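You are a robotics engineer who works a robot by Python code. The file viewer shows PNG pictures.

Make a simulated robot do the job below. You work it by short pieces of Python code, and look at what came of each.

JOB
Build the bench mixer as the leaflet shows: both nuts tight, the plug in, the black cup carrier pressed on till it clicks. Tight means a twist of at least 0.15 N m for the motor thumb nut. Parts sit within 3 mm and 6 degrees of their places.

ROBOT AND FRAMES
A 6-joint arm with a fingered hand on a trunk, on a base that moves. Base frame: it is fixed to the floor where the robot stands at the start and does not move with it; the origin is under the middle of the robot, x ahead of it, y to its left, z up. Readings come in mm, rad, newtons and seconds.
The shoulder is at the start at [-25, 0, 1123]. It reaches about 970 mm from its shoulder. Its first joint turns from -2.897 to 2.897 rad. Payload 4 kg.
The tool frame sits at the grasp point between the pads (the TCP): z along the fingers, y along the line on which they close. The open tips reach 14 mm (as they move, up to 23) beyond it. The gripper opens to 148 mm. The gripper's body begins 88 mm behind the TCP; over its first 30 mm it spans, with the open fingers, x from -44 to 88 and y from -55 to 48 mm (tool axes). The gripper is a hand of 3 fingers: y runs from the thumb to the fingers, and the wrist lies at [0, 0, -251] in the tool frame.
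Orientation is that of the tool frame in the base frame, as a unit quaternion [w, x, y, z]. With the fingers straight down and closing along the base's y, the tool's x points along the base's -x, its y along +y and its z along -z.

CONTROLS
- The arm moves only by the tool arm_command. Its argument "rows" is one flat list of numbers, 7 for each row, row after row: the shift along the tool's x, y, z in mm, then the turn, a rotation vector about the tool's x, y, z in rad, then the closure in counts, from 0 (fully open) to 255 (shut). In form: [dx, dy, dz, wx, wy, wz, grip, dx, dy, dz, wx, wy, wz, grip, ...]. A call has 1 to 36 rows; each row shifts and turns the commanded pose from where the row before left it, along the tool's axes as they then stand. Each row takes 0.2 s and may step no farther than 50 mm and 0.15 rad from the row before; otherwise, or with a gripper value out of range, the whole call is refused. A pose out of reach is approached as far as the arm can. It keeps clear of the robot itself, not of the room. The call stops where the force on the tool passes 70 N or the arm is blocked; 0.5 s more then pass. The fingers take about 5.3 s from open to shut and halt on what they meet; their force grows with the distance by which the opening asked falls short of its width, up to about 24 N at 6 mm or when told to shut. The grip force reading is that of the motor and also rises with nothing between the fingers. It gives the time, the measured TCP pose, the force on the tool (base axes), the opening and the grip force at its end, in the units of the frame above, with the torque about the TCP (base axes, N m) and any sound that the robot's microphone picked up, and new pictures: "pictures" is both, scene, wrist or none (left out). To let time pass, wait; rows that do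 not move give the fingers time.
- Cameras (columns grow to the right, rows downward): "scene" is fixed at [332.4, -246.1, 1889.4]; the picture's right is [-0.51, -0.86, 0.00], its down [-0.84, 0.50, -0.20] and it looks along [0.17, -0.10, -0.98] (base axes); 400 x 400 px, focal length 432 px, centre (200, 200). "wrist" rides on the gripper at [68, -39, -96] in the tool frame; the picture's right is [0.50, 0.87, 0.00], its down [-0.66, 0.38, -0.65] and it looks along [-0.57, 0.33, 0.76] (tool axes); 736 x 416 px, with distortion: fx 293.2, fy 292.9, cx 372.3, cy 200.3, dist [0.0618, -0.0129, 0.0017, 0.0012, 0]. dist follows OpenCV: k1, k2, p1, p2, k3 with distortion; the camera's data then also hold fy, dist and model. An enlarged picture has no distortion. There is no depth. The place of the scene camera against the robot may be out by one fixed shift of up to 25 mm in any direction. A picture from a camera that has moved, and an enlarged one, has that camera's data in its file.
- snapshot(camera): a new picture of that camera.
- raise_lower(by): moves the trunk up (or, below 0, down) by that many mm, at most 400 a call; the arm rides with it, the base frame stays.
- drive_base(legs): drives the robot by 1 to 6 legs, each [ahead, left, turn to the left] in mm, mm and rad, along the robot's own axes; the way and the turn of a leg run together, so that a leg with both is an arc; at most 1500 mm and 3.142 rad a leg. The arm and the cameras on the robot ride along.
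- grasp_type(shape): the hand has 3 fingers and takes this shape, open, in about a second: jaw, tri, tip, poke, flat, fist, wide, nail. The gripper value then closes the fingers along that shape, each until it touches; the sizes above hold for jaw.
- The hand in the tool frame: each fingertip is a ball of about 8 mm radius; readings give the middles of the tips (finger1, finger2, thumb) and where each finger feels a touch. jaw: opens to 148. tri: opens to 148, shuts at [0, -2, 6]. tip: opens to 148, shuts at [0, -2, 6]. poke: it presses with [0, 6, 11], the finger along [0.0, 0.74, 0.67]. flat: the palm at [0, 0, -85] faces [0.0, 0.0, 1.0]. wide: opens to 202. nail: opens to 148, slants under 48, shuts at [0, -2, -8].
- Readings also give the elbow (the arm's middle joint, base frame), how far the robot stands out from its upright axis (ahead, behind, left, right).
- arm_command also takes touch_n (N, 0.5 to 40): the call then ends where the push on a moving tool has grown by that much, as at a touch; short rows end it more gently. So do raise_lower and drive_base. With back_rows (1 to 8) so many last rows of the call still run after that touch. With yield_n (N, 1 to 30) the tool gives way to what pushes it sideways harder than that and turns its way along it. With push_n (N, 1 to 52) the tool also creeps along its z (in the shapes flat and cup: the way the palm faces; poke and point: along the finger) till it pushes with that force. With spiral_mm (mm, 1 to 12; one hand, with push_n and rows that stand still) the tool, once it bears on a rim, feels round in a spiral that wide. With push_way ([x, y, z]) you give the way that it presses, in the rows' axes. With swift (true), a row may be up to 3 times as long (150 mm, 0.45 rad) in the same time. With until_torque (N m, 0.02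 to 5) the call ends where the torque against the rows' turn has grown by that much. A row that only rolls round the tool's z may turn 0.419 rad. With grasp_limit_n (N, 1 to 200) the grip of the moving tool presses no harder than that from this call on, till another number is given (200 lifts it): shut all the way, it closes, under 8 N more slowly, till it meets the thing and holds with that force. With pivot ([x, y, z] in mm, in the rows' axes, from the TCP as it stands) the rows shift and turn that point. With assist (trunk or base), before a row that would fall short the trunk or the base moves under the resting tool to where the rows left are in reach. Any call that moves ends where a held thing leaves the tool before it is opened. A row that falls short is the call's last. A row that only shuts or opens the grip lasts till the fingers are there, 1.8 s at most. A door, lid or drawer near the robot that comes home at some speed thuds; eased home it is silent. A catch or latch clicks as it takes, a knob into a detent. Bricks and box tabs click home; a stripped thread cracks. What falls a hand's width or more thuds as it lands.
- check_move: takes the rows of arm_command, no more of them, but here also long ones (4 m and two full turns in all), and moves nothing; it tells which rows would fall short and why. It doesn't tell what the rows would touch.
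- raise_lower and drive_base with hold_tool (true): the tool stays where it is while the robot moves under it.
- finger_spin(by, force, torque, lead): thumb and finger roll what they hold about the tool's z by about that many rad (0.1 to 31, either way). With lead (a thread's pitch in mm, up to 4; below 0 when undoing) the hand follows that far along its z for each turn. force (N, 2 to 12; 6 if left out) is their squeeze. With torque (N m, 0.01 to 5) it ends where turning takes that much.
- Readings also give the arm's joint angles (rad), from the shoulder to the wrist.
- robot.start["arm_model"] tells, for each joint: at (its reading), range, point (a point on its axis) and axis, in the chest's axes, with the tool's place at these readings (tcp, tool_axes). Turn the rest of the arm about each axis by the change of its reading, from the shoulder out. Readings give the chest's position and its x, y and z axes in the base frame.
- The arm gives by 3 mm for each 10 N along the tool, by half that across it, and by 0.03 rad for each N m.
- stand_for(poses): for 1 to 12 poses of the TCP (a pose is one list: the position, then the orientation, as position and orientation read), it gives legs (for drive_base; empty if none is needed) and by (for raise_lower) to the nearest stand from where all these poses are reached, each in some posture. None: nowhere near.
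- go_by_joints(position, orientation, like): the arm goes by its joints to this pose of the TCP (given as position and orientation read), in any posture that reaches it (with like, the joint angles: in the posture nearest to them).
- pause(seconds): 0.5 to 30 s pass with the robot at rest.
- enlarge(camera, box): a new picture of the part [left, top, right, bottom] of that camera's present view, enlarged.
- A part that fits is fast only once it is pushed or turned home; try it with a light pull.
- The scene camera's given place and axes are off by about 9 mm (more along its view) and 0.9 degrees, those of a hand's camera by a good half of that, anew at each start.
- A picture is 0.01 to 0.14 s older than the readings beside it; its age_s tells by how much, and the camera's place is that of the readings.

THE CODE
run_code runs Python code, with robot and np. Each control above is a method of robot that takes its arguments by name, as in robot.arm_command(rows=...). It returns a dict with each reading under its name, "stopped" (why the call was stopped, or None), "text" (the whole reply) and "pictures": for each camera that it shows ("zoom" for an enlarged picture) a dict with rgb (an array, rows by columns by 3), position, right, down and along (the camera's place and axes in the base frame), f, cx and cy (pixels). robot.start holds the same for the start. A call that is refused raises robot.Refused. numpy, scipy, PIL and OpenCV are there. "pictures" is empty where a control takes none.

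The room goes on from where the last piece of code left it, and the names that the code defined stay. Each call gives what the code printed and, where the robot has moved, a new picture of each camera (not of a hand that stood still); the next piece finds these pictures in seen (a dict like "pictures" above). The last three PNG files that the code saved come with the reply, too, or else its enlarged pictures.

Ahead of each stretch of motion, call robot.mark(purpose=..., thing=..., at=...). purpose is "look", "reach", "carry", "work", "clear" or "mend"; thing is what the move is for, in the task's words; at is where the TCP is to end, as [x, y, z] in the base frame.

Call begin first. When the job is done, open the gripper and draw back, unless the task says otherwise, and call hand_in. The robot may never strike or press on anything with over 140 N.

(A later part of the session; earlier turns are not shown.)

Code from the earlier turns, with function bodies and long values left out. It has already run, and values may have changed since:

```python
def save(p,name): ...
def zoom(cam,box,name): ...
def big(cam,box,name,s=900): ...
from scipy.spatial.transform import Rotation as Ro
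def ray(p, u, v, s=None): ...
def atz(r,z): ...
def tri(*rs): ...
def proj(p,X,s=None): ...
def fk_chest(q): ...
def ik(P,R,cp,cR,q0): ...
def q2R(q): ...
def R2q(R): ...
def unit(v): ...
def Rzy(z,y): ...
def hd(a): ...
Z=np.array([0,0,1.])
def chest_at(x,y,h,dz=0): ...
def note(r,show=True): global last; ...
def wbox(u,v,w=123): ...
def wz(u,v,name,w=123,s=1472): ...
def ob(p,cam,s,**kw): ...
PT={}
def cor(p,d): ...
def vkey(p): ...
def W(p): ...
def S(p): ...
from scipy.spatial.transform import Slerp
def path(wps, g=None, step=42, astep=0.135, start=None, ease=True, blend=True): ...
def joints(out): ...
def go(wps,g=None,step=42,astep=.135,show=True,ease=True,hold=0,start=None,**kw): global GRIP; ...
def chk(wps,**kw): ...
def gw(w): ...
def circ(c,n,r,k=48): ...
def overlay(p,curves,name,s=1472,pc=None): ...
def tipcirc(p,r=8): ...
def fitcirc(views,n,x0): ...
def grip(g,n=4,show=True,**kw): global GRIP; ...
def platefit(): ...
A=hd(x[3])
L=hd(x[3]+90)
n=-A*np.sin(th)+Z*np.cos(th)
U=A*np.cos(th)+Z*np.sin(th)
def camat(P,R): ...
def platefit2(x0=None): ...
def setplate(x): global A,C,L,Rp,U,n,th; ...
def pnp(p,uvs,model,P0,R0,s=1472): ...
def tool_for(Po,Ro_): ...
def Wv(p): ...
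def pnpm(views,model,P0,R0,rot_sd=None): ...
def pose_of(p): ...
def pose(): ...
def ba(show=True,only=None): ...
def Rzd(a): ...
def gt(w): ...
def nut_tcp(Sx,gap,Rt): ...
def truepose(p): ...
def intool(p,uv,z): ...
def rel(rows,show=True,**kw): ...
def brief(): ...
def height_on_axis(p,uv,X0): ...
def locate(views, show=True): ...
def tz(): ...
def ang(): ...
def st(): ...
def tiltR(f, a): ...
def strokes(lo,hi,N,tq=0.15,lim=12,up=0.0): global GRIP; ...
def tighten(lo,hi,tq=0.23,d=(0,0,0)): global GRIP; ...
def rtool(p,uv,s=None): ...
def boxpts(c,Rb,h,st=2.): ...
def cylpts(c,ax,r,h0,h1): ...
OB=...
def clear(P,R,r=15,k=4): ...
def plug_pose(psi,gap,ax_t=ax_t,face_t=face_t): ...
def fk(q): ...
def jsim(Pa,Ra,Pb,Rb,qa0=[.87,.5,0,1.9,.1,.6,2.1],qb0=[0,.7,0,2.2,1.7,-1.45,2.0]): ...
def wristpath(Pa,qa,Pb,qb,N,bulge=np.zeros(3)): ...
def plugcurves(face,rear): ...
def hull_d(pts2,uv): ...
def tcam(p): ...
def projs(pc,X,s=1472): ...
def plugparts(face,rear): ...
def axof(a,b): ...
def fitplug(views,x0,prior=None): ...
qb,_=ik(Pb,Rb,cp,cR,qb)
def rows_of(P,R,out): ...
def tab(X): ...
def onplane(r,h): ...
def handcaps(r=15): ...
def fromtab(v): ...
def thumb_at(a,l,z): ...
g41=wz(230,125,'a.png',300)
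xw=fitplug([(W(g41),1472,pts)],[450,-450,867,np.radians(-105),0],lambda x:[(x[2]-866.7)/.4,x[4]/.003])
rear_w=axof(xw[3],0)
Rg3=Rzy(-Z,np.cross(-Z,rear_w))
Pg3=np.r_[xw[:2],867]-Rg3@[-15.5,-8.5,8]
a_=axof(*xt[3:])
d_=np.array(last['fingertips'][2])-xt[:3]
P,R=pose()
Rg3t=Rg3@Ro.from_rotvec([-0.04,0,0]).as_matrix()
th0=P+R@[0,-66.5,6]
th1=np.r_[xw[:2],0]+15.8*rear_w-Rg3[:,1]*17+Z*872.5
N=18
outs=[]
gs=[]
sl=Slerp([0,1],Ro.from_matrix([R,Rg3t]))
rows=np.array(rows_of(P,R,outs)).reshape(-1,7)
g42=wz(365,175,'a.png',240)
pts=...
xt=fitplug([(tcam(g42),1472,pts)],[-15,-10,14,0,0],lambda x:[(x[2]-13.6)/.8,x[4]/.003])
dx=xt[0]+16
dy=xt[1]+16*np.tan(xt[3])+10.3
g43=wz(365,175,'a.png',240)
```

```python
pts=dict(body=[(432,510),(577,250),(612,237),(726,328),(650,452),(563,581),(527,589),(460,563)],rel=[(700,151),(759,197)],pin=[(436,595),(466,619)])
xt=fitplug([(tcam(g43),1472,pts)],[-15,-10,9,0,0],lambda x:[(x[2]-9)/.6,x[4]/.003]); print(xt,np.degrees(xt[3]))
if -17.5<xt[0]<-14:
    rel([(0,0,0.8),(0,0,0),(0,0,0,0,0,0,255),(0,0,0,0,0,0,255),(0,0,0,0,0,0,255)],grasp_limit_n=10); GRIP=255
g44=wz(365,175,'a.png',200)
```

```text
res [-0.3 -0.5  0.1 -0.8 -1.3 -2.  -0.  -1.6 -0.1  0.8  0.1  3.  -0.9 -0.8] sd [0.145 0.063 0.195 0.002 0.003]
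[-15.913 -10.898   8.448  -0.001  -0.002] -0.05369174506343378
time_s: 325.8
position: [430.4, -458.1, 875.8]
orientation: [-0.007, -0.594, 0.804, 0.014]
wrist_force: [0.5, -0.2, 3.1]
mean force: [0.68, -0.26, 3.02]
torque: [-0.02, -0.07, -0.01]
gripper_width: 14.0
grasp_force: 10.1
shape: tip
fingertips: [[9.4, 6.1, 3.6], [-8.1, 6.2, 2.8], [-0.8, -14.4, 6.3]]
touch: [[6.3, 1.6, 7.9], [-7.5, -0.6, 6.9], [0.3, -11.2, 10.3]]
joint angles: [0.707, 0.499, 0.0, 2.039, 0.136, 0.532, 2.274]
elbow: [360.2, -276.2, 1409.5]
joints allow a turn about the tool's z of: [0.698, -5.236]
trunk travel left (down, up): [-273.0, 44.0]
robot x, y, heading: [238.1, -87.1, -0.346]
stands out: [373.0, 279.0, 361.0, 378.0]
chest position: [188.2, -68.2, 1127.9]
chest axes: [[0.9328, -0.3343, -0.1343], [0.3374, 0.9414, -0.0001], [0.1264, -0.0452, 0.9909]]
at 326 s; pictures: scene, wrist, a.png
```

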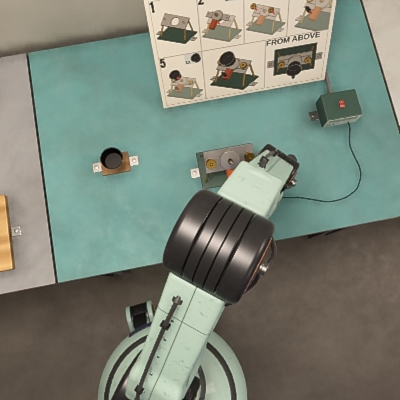

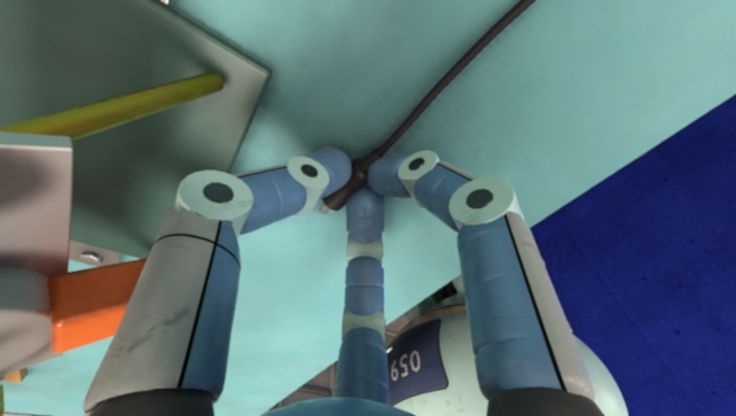

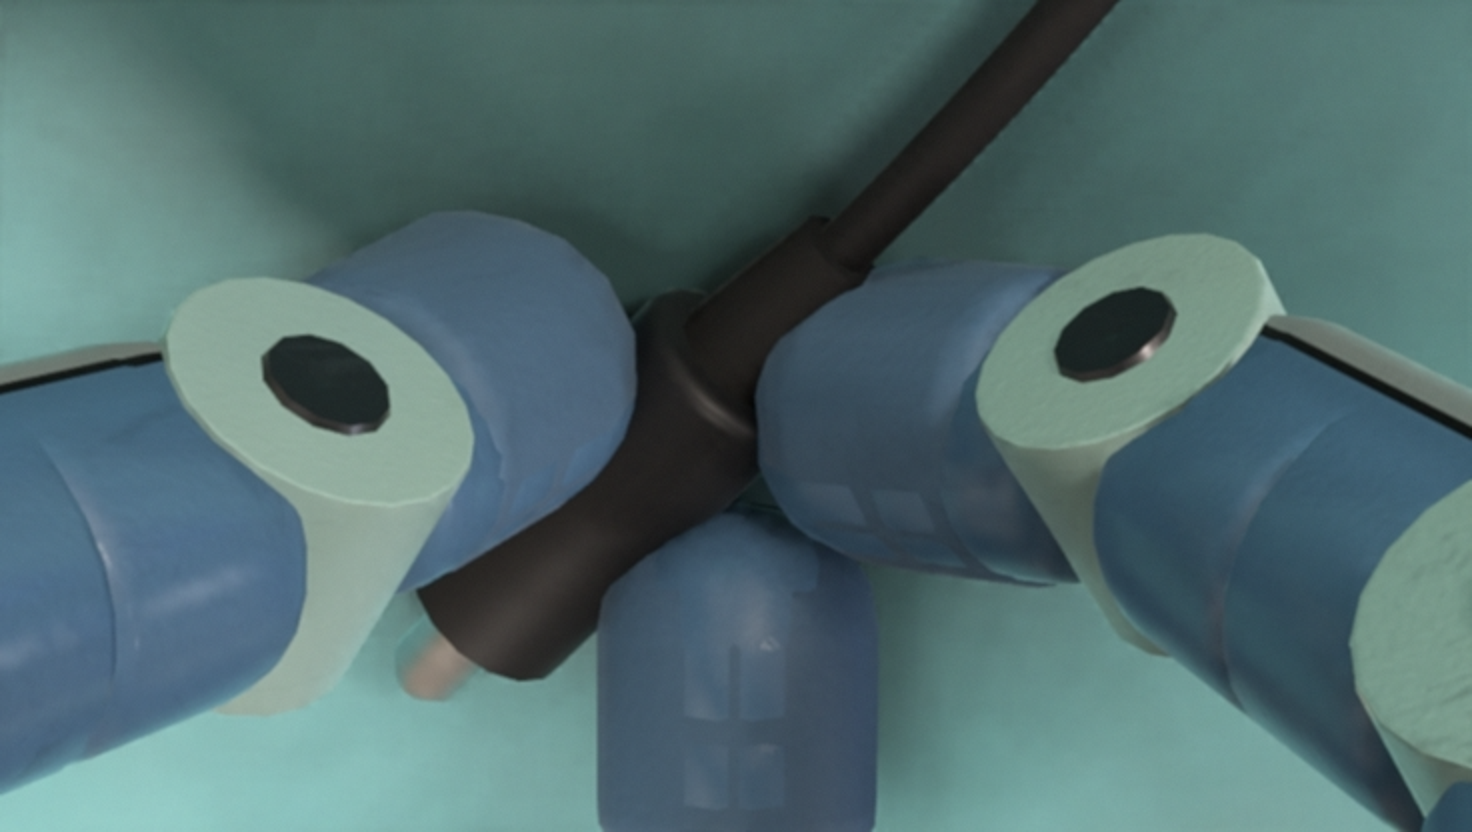

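```python
rel([(0,0,-3),(0,0,-4)],show=False); st(); print(last['fingertips'],last.get('touch'))
g45=wz(365,175,'a.png',200)
note(robot.pause(seconds=3),False); st(); print(last['fingertips'],last.get('touch'))
g46=wz(365,175,'b.png',200)
```

```text
t 326.7 ang -3.5 tz -0.000 F [ 0.4  0.3 -0.4] w 15.2 gf 6.9 stop None []
[[9.1, 5.8, 5.4], [-9.8, 5.8, 3.8], [-0.8, -15.1, 5.1]] [[8.5, 1.3, 6.5], [-9.1, 0.2, 5.5], [-1.4, -9.6, 6.3]]
t 329.7 ang -3.5 tz 0.020 F [0.1 0.2 0.1] w 15.2 gf 6.7 stop None []
[[9.1, 5.8, 5.4], [-9.8, 5.8, 3.8], [-0.8, -15.1, 5.1]] [[8.1, 1.1, 6.3], [-9.1, -0.2, 5.4], [-0.6, -9.9, 6.8]]
at 330 s; pictures: scene, wrist, a.png, b.png
```

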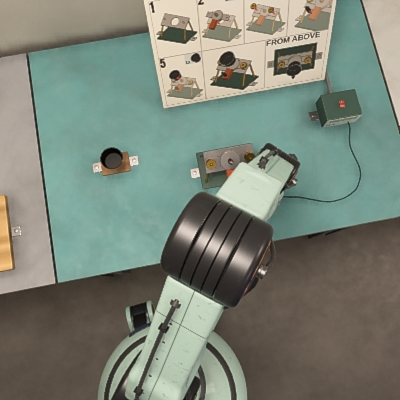

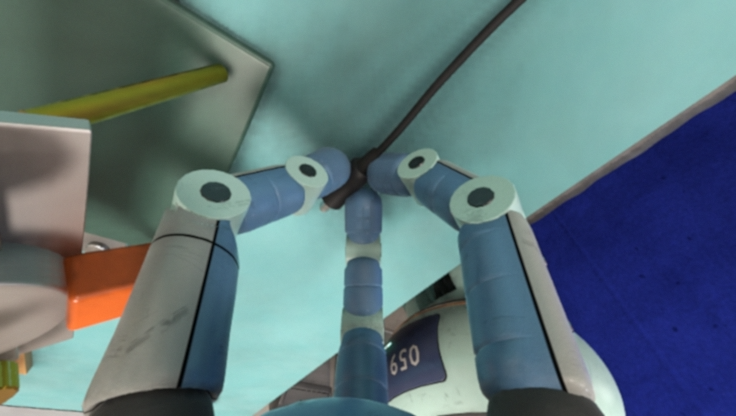

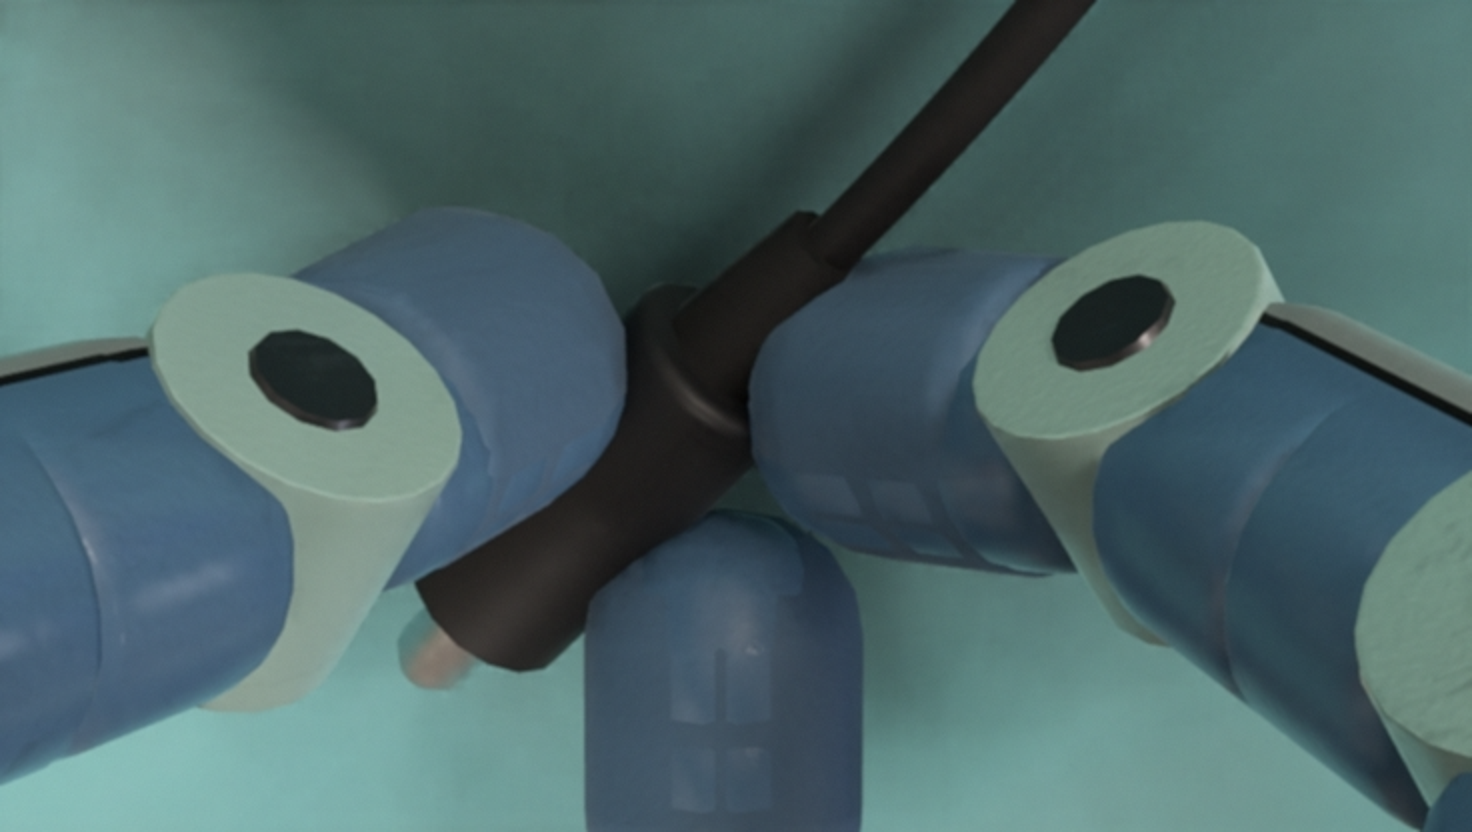

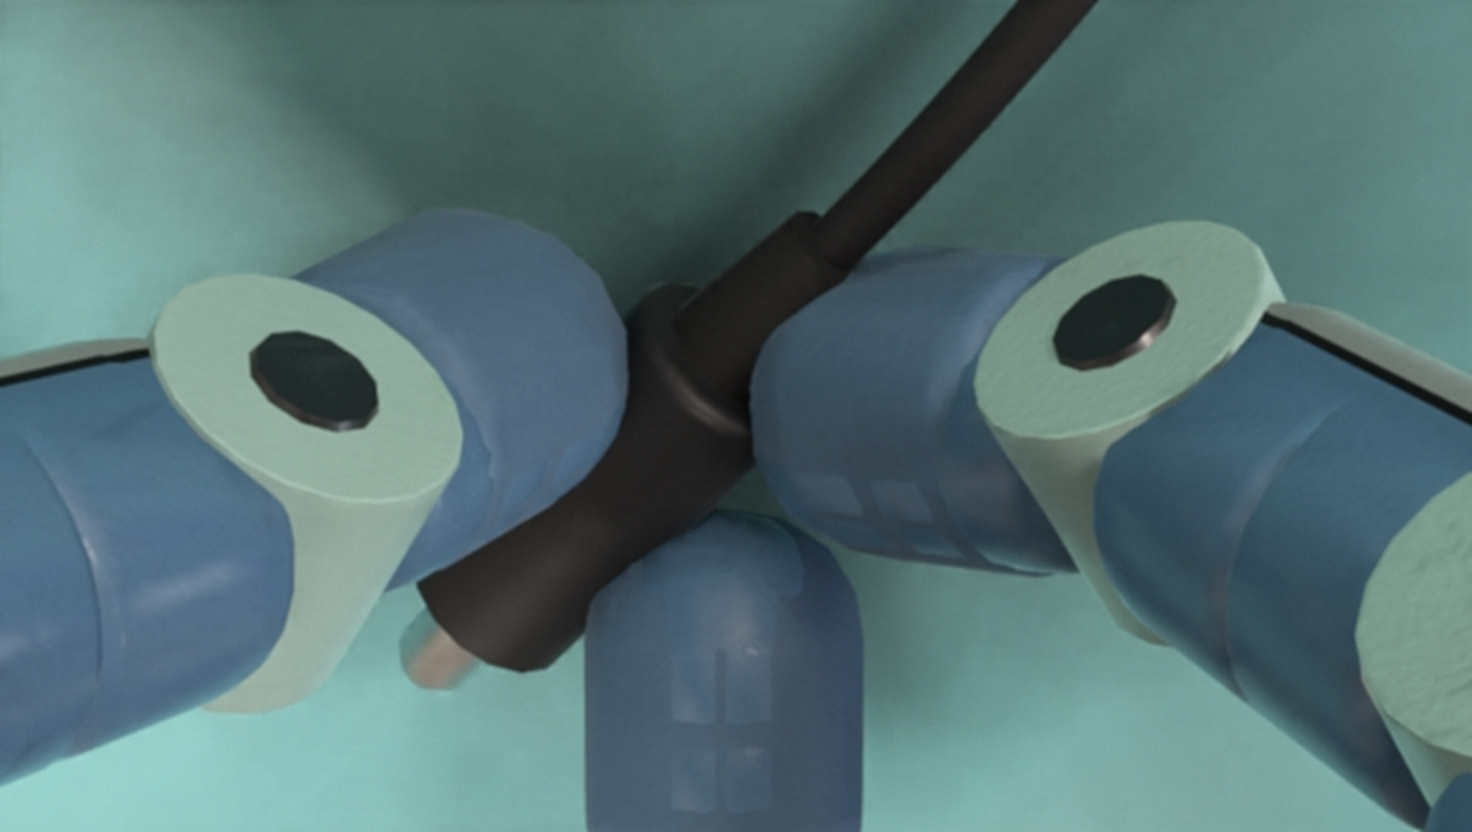

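```python
pts=dict(body=[(420,590),(440,633),(482,662),(527,671),(552,663),(585,630),(730,485),(645,297),(668,284),(695,287)],rel=[(806,212),(790,219),(720,278)],pin=[(401,655),(433,690),(462,682)])
xp=fitplug([(tcam(g46),1472,pts)],[-18,-6,7,.1,0]); print(xp,np.degrees(xp[3:]))
overlay(g46,plugcurves(xp[:3],axof(*xp[3:])),'a.png',pc=tcam(g46))
face_t=xp[:3].copy(); ax_t=axof(*xp[3:])
for psi in (0,8,16,24): print(psi,clear(*plug_pose(psi,0,ax_t,face_t),(11,11,15)))
cp=np.array(last['chest position']); cR=np.array(last['chest axes']).T
P,R=pose(); P1=P+[0,0,22]
Pb,Rb=plug_pose(8,24,ax_t,face_t)
qa,_=ik(P1,R,cp,cR,last['joint angles']); qb,_=ik(Pb,Rb,cp,cR,qb)
o2,qs=wristpath(P1,qa,Pb,qb,22,-16*A+20*Z)
o2=[(P+[0,0,6],R),(P+[0,0,14],R),(P1,R)]+o2
rows=rows_of(P,R,o2); print(np.linalg.norm(np.array(rows).reshape(-1,7)[:,3:6],axis=1))
print([round(min(np.linalg.norm(X-(p+r@(face_t-9*ax_t)),axis=1).min() for X in OB.values())) for p,r in o2],[float(round(q[5],2)) for q in qs])
print([clear(p,r,13,1) for p,r in o2])
print(robot.check_move(rows=rows)['text'])
```

```text
res [ 1.2 -3.7 -1.1 -0.3 -0.7  0.7  4.4  1.4 -1.3 -1.5  0.  -0.1  3.   2.8  0.   1.2] sd [0.266 0.088 0.289 0.003 0.008]
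[-18.042  -7.484   8.544   0.143  -0.057] [ 8.189 -3.284]
0 [(0.1, 'f2d', 'box'), (2.6, 'thp', 'nutL'), (4.1, 'thm', 'nutL'), (5.5, 'f2m', 'box')]
8 [(-0.3, 'f2d', 'box'), (2.6, 'thp', 'nutL'), (4.1, 'thm', 'nutL'), (6.0, 'f2m', 'box')]
16 [(-0.3, 'f2d', 'box'), (2.6, 'thp', 'nutL'), (4.1, 'thm', 'nutL'), (7.0, 'f2m', 'box')]
24 [(0.1, 'f2d', 'box'), (3.6, 'thp', 'nutL'), (5.9, 'thm', 'shaft'), (6.2, 'thm', 'box')]
[0.    0.    0.    0.1   0.095 0.09  0.085 0.08  0.075 0.071 0.067 0.064 0.063 0.062 0.063 0.065 0.068 0.073 0.077 0.083 0.088 0.093 0.098 0.103
 0.108]
[48, 44, 39, 36, 33, 32, 30, 30, 30, 31, 31, 32, 32, 33, 32, 32, 31, 29, 28, 26, 23, 21, 19, 17, 15] [0.5, 0.41, 0.32, 0.22, 0.13, 0.04, -0.06, -0.15, -0.24, -0.34, -0.43, -0.52, -0.62, -0.71, -0.8, -0.9, -0.99, -1.08, -1.18, -1.27, -1.36, -1.46]
[[(13.1, 'thd', 'table')], [(18.6, 'thp', 'nutR')], [(18.2, 'thp', 'nutR')], [(24.1, 'thp', 'nutR')], [(31.0, 'thp', 'nutR')], [(34.2, 'thd', 'box')], [(35.3, 'thd', 'box')], [(36.2, 'thd', 'box')], [(37.4, 'thd', 'box')], [(38.8, 'thd', 'box')], [(40.1, 'thd', 'box')], [(41.4, 'thd', 'box')], [(42.4, 'f2d', 'box')], [(42.2, 'f2d', 'box')], [(41.8, 'f2d', 'box')], [(41.1, 'f2d', 'box')], [(40.2, 'f2d', 'box')], [(38.9, 'f2d', 'box')], [(37.3, 'f2d', 'box')], [(35.4, 'f2d', 'box')], [(33.4, 'f2d', 'box')], [(31.1, 'f2d', 'box')], [(27.5, 'f2m', 'box')], [(23.7, 'f2m', 'box')], [(19.8, 'f2m', 'box')]]
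every row is in reach
fingertips at the last pose, as now bent (base frame): [[458.0, -414.0, 955.0], [467.0, -415.0, 938.0], [478.0, -424.0, 957.0]]
at 330 s; pictures: scene, wrist, a.png
```

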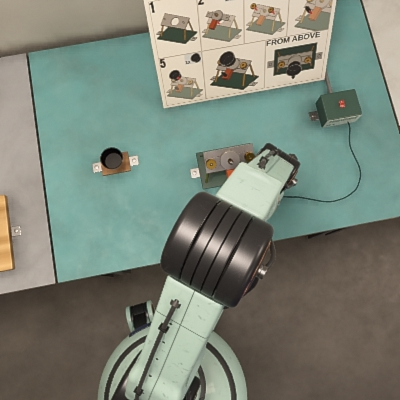

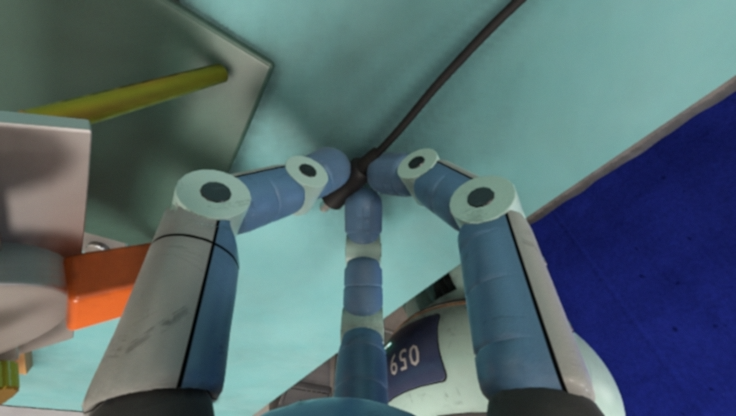

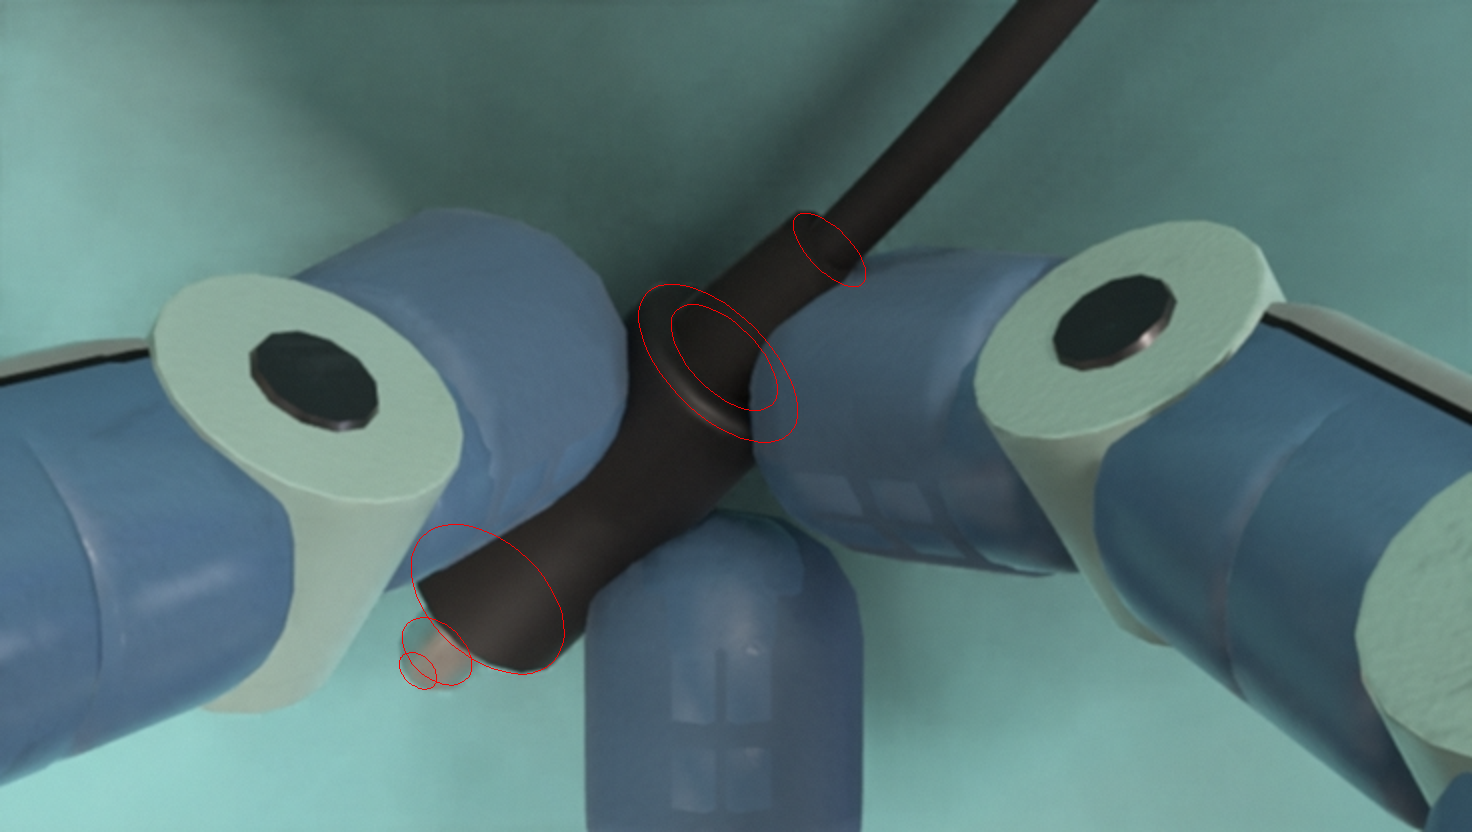

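```python
robot.mark(purpose='carry',thing='plug',at=[float(v) for v in plug_pose(8,0,ax_t,face_t)[0]])
rowsP=rows
note(robot.arm_command(rows=rowsP[:7*13]))
g47=wz(365,175,'a.png',200)
overlay(g47,plugcurves(xp[:3],axof(*xp[3:])),'a.png',pc=tcam(g47))
```

```text
time_s: 332.6
position: [433.3, -431.4, 944.8]
orientation: [-0.078, -0.39, 0.87, -0.292]
wrist_force: [1.0, 0.2, 0.0]
torque: [0.01, -0.01, 0.01]
gripper_width: 15.2
grasp_force: 7.0
shape: tip
fingertips: [[9.1, 5.8, 5.4], [-9.8, 5.8, 3.8], [-0.8, -15.1, 5.1]]
touch: [[7.4, 0.7, 7.1], [-8.5, -0.6, 5.7], [-1.1, -9.7, 7.3]]
joint angles: [0.49, 0.187, 0.0, 2.538, 0.881, -0.346, 2.133]
elbow: [327.5, -173.4, 1468.7]
joints allow a turn about the tool's z of: [0.873, -5.061]
trunk travel left (down, up): [-273.0, 44.0]
robot x, y, heading: [238.1, -87.1, -0.346]
stands out: [346.0, 279.0, 361.0, 291.0]
chest position: [188.3, -68.2, 1127.9]
chest axes: [[0.9328, -0.3343, -0.1344], [0.3374, 0.9414, -0.0001], [0.1266, -0.0453, 0.9909]]
at 333 s; pictures: scene, wrist, a.png
```

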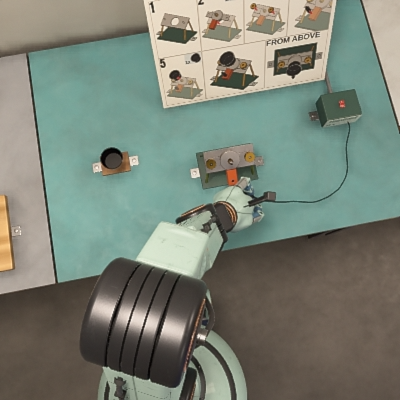

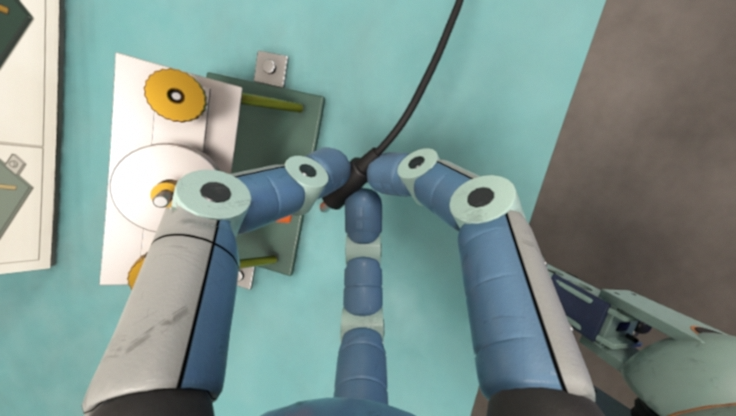

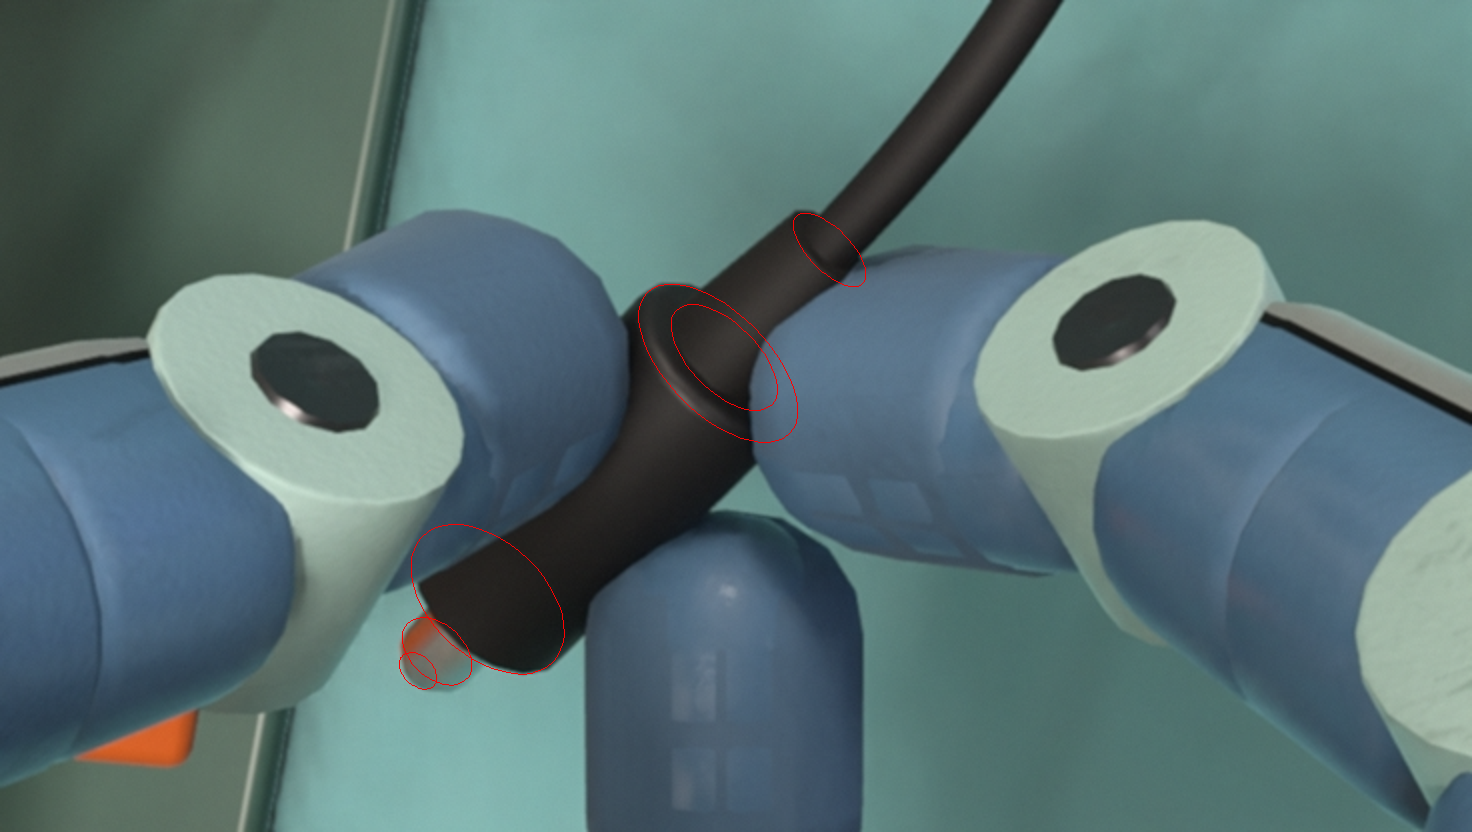

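```python
note(robot.arm_command(rows=rowsP[7*13:]))
g48=wz(335,200,'a.png',240)
overlay(g48,plugcurves(xp[:3],axof(*xp[3:])),'a.png',pc=tcam(g48))
z48=big('scene',[200,150,266,216],'b.png',1000)
```

```text
time_s: 335.5
position: [467.2, -413.4, 950.4]
orientation: [-0.46, -0.237, 0.711, -0.477]
wrist_force: [0.1, 0.0, -0.1]
torque: [0.0, 0.0, 0.01]
gripper_width: 15.2
grasp_force: 6.9
shape: tip
fingertips: [[9.1, 5.8, 5.4], [-9.8, 5.8, 3.8], [-0.8, -15.1, 5.1]]
touch: [[7.4, 1.1, 7.5], [-8.4, -0.5, 5.3], [-0.8, -9.9, 7.1]]
joint angles: [-0.047, 0.771, 0.0, 2.178, 1.723, -1.463, 1.997]
elbow: [516.3, -172.0, 1321.4]
joints allow a turn about the tool's z of: [0.873, -4.887]
trunk travel left (down, up): [-273.0, 44.0]
robot x, y, heading: [238.1, -87.1, -0.346]
stands out: [395.0, 279.0, 361.0, 260.0]
chest position: [187.9, -68.3, 1127.9]
chest axes: [[0.9329, -0.3343, -0.1341], [0.3374, 0.9414, 0.0001], [0.1262, -0.0453, 0.991]]
at 336 s; pictures: scene, wrist, a.png, b.png
```

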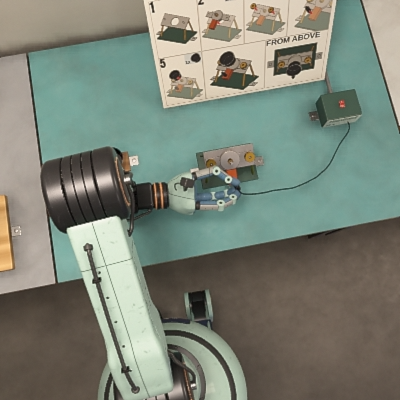

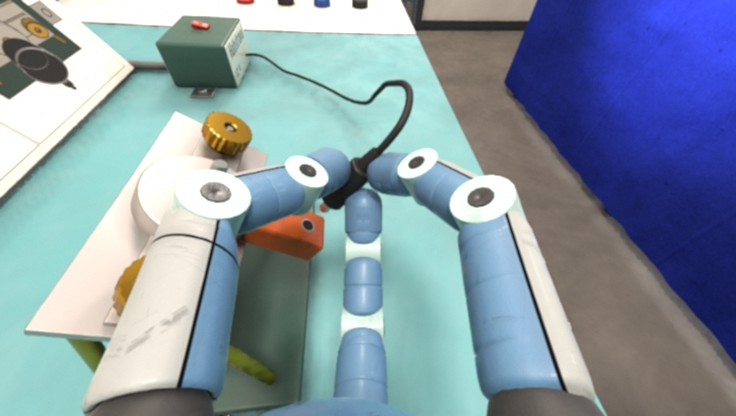

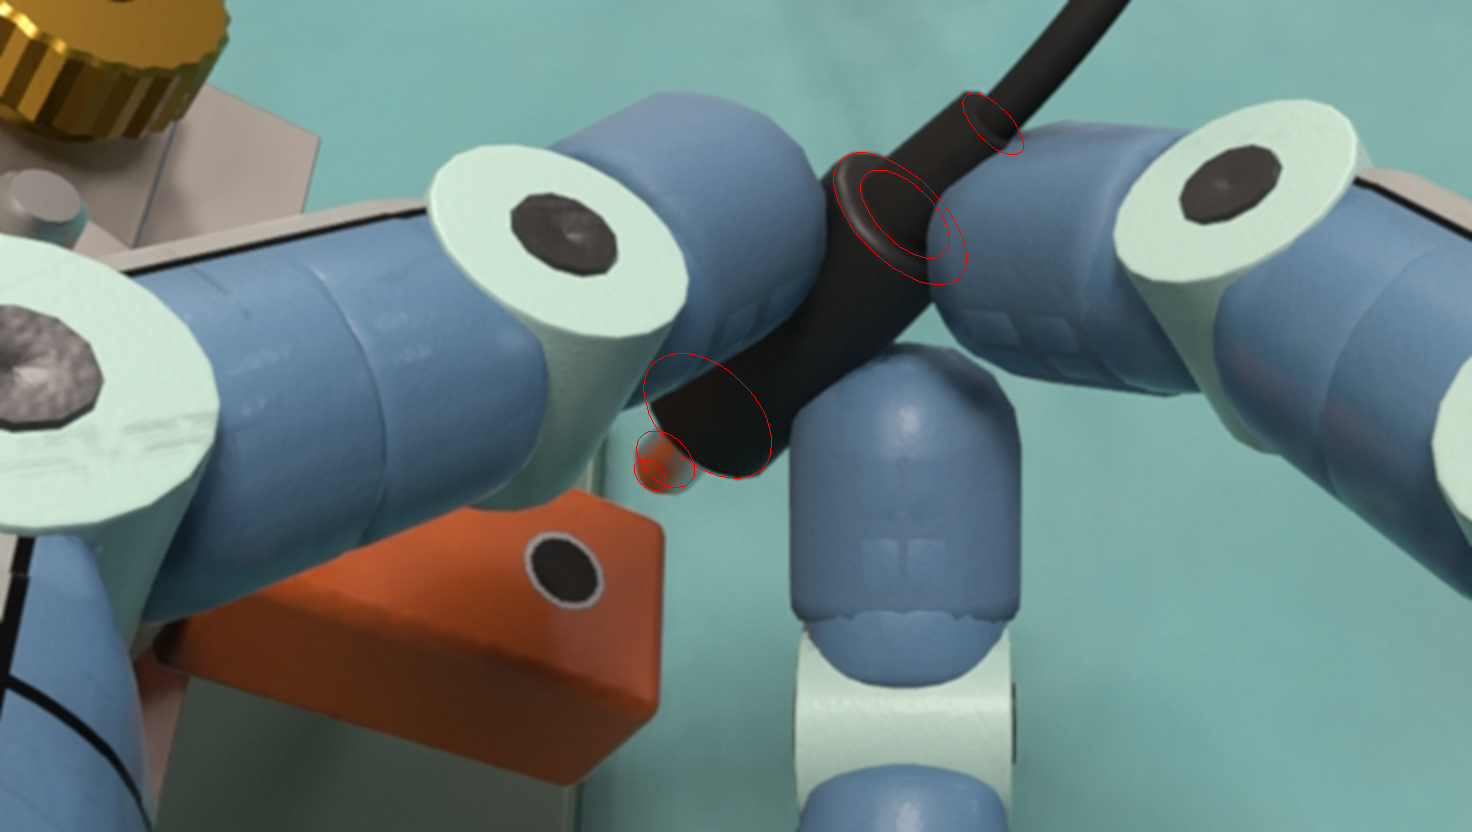

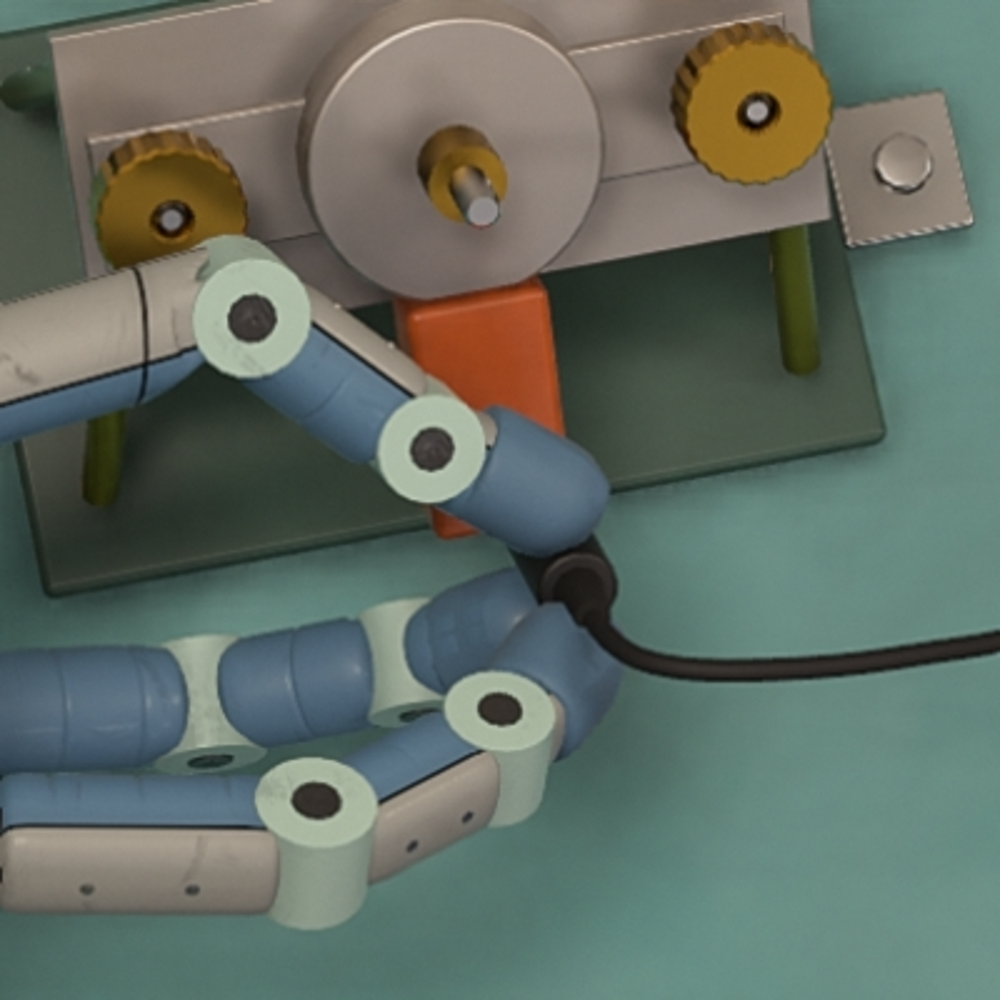

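```python
s48=wz(225,140,'a.png',140)
z48b=big('scene',[226,178,248,200],'b.png',1000)
print({k:proj(W(s48),PT[k],1472).round() for k in ('stR','pBR','pFR','shaft2')},proj(W(g48),PT['sock2'],1472))
```

```text
{'stR': array([800., 260.]), 'pBR': array([253.,  96.]), 'pFR': array([1175.,  539.]), 'shaft2': array([714., 619.])} [576.845 547.233]
at 336 s; pictures: a.png, b.png
```

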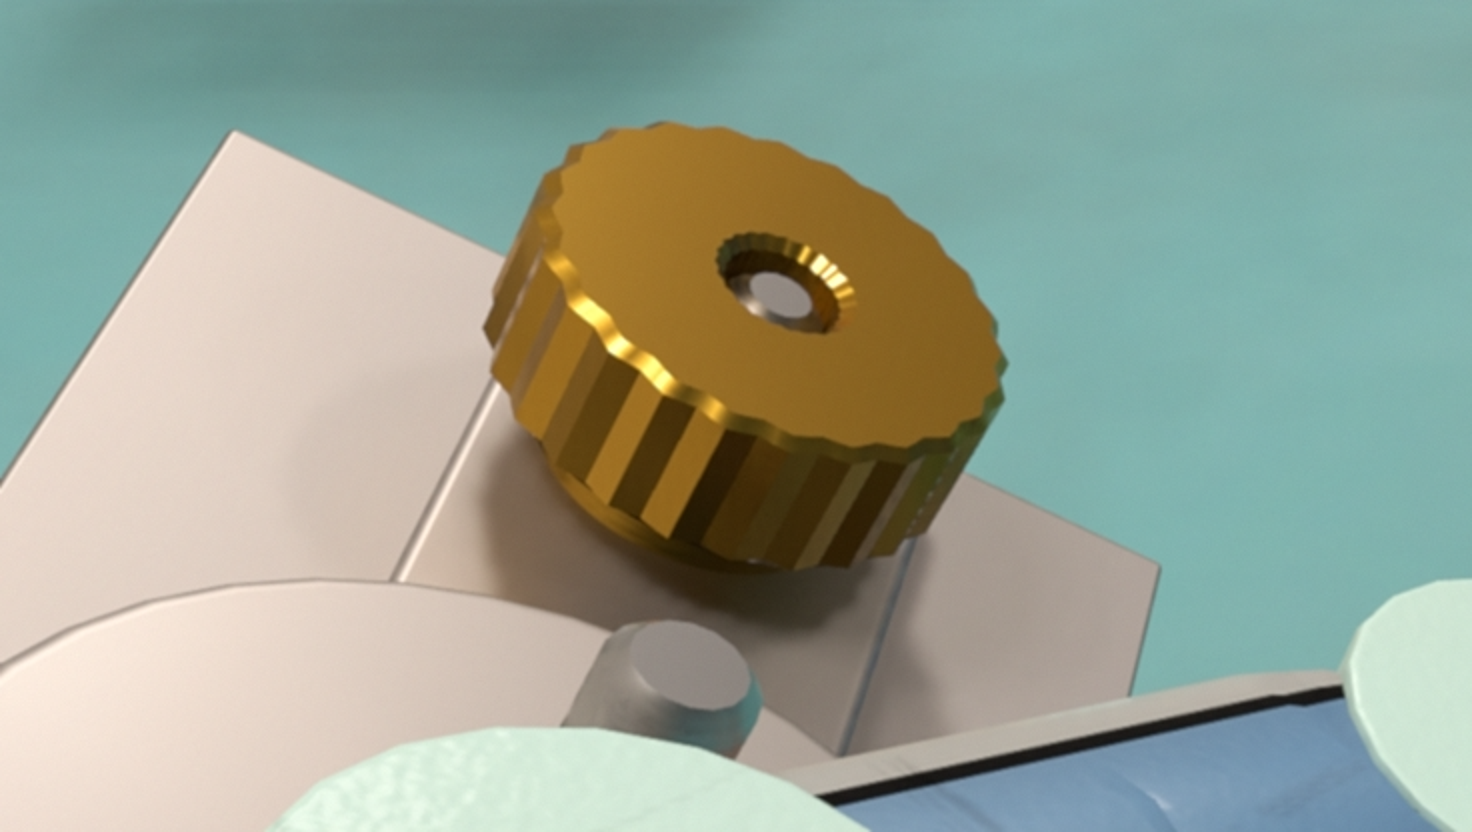

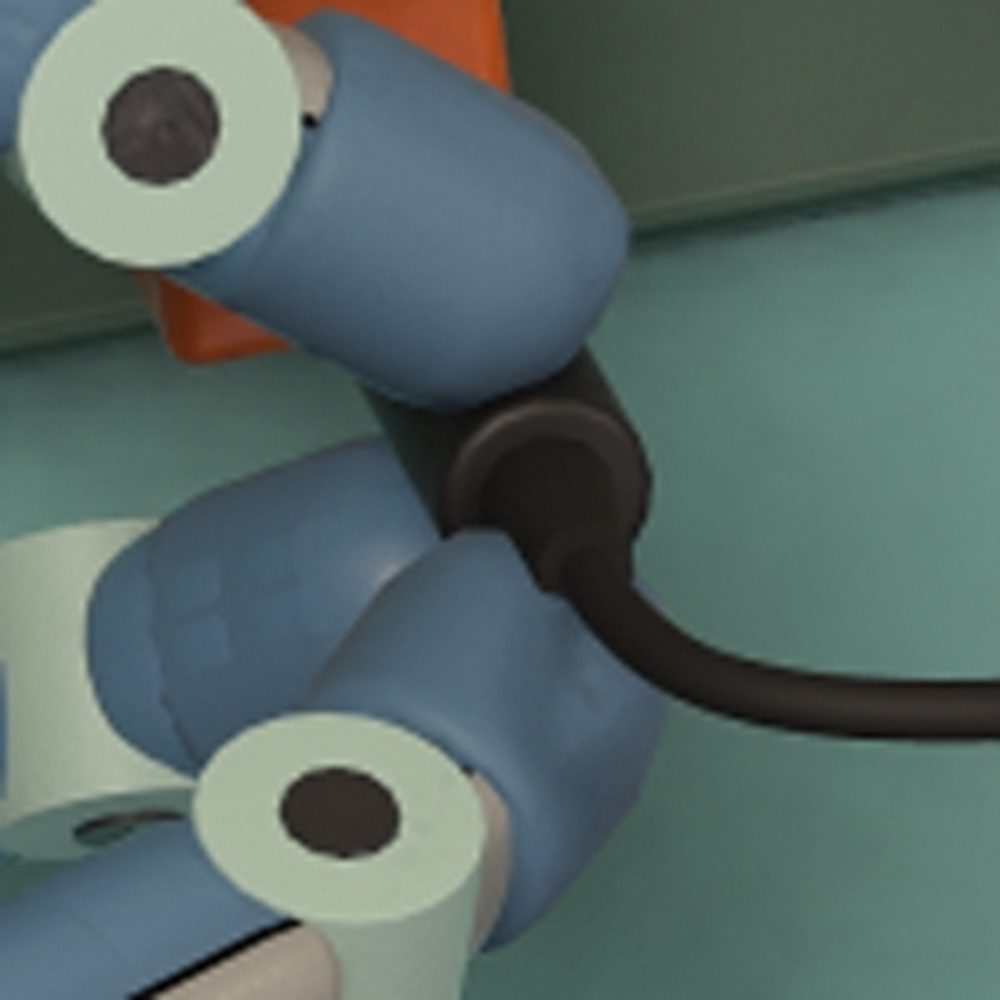

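```python
import inspect
Pt,Rt=locate([(g48,dict(sock2=(564.5,571))),(s48,dict(stR=(780,295),pBR=(233,129),pFR=(1162,565),shaft2=(690,666)))])
P0,R0=pose_of(g48)
print(Pt,P0,Pt-P0)
def tool_cam(pc,P,R):
    q=dict(pc); q['position']=R.T@(q['position']-P)
    for k in ('right','down','along'): q[k]=R.T@q[k]
    return q
wp=dict(body=[(420,590),(440,633),(482,662),(527,671),(552,663),(585,630),(730,485),(645,297),(668,284),(695,287)],rel=[(806,212),(790,219),(720,278)],pin=[(401,655),(433,690),(462,682)])
sp=dict(body=[(365,392),(405,472),(440,535),(588,350),(625,420),(652,485)],rel=[(540,585),(634,560)])
print(xp)
sc=tool_cam(S(z48b),Pt,Rt)
for X in [face_t,face_t+26*ax_t,face_t+36*ax_t]: print(proj(sc,X,1000))
overlay(z48b,plugcurves(Pt+Rt@face_t,Rt@ax_t)+[circ(PT['sock2'],n,3),circ(PT['shaft2'],n,3),circ(PT['stL'],n,2.5)],'o1.png',s=1000,pc=S(z48b))
overlay(g48,plugcurves(Pt+Rt@face_t,Rt@ax_t)+[circ(PT['sock2'],n,3)],'o2.png',pc=Wv(g48))
d=Pt+Rt@face_t-PT['sock2']; print('face rel socket U,L,n',d@U,d@L,d@n,'axis',(Rt@ax_t)@U,(Rt@ax_t)@L)
```

```text
loc res [ 1.3 -1.4  1.1 -0.4  0.   0.  -1.3  1.8 -0.9  0.1  0.9 -2.4  0.2 -0.1  0.7 -0.3]
[ 467.881 -413.913  950.676] [ 469.261 -412.888  949.49 ] [-1.381 -1.025  1.186]
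[-18.042  -7.484   8.544   0.143  -0.057]
[439.092 321.289]
[525.752 497.651]
[560.222 567.802]
face rel socket U,L,n -0.46819932795287705 -1.6360747856321909 21.736802161816538 axis 0.0018475030647170185 0.008339380468957503
at 336 s; pictures: o1.png, o2.png
```

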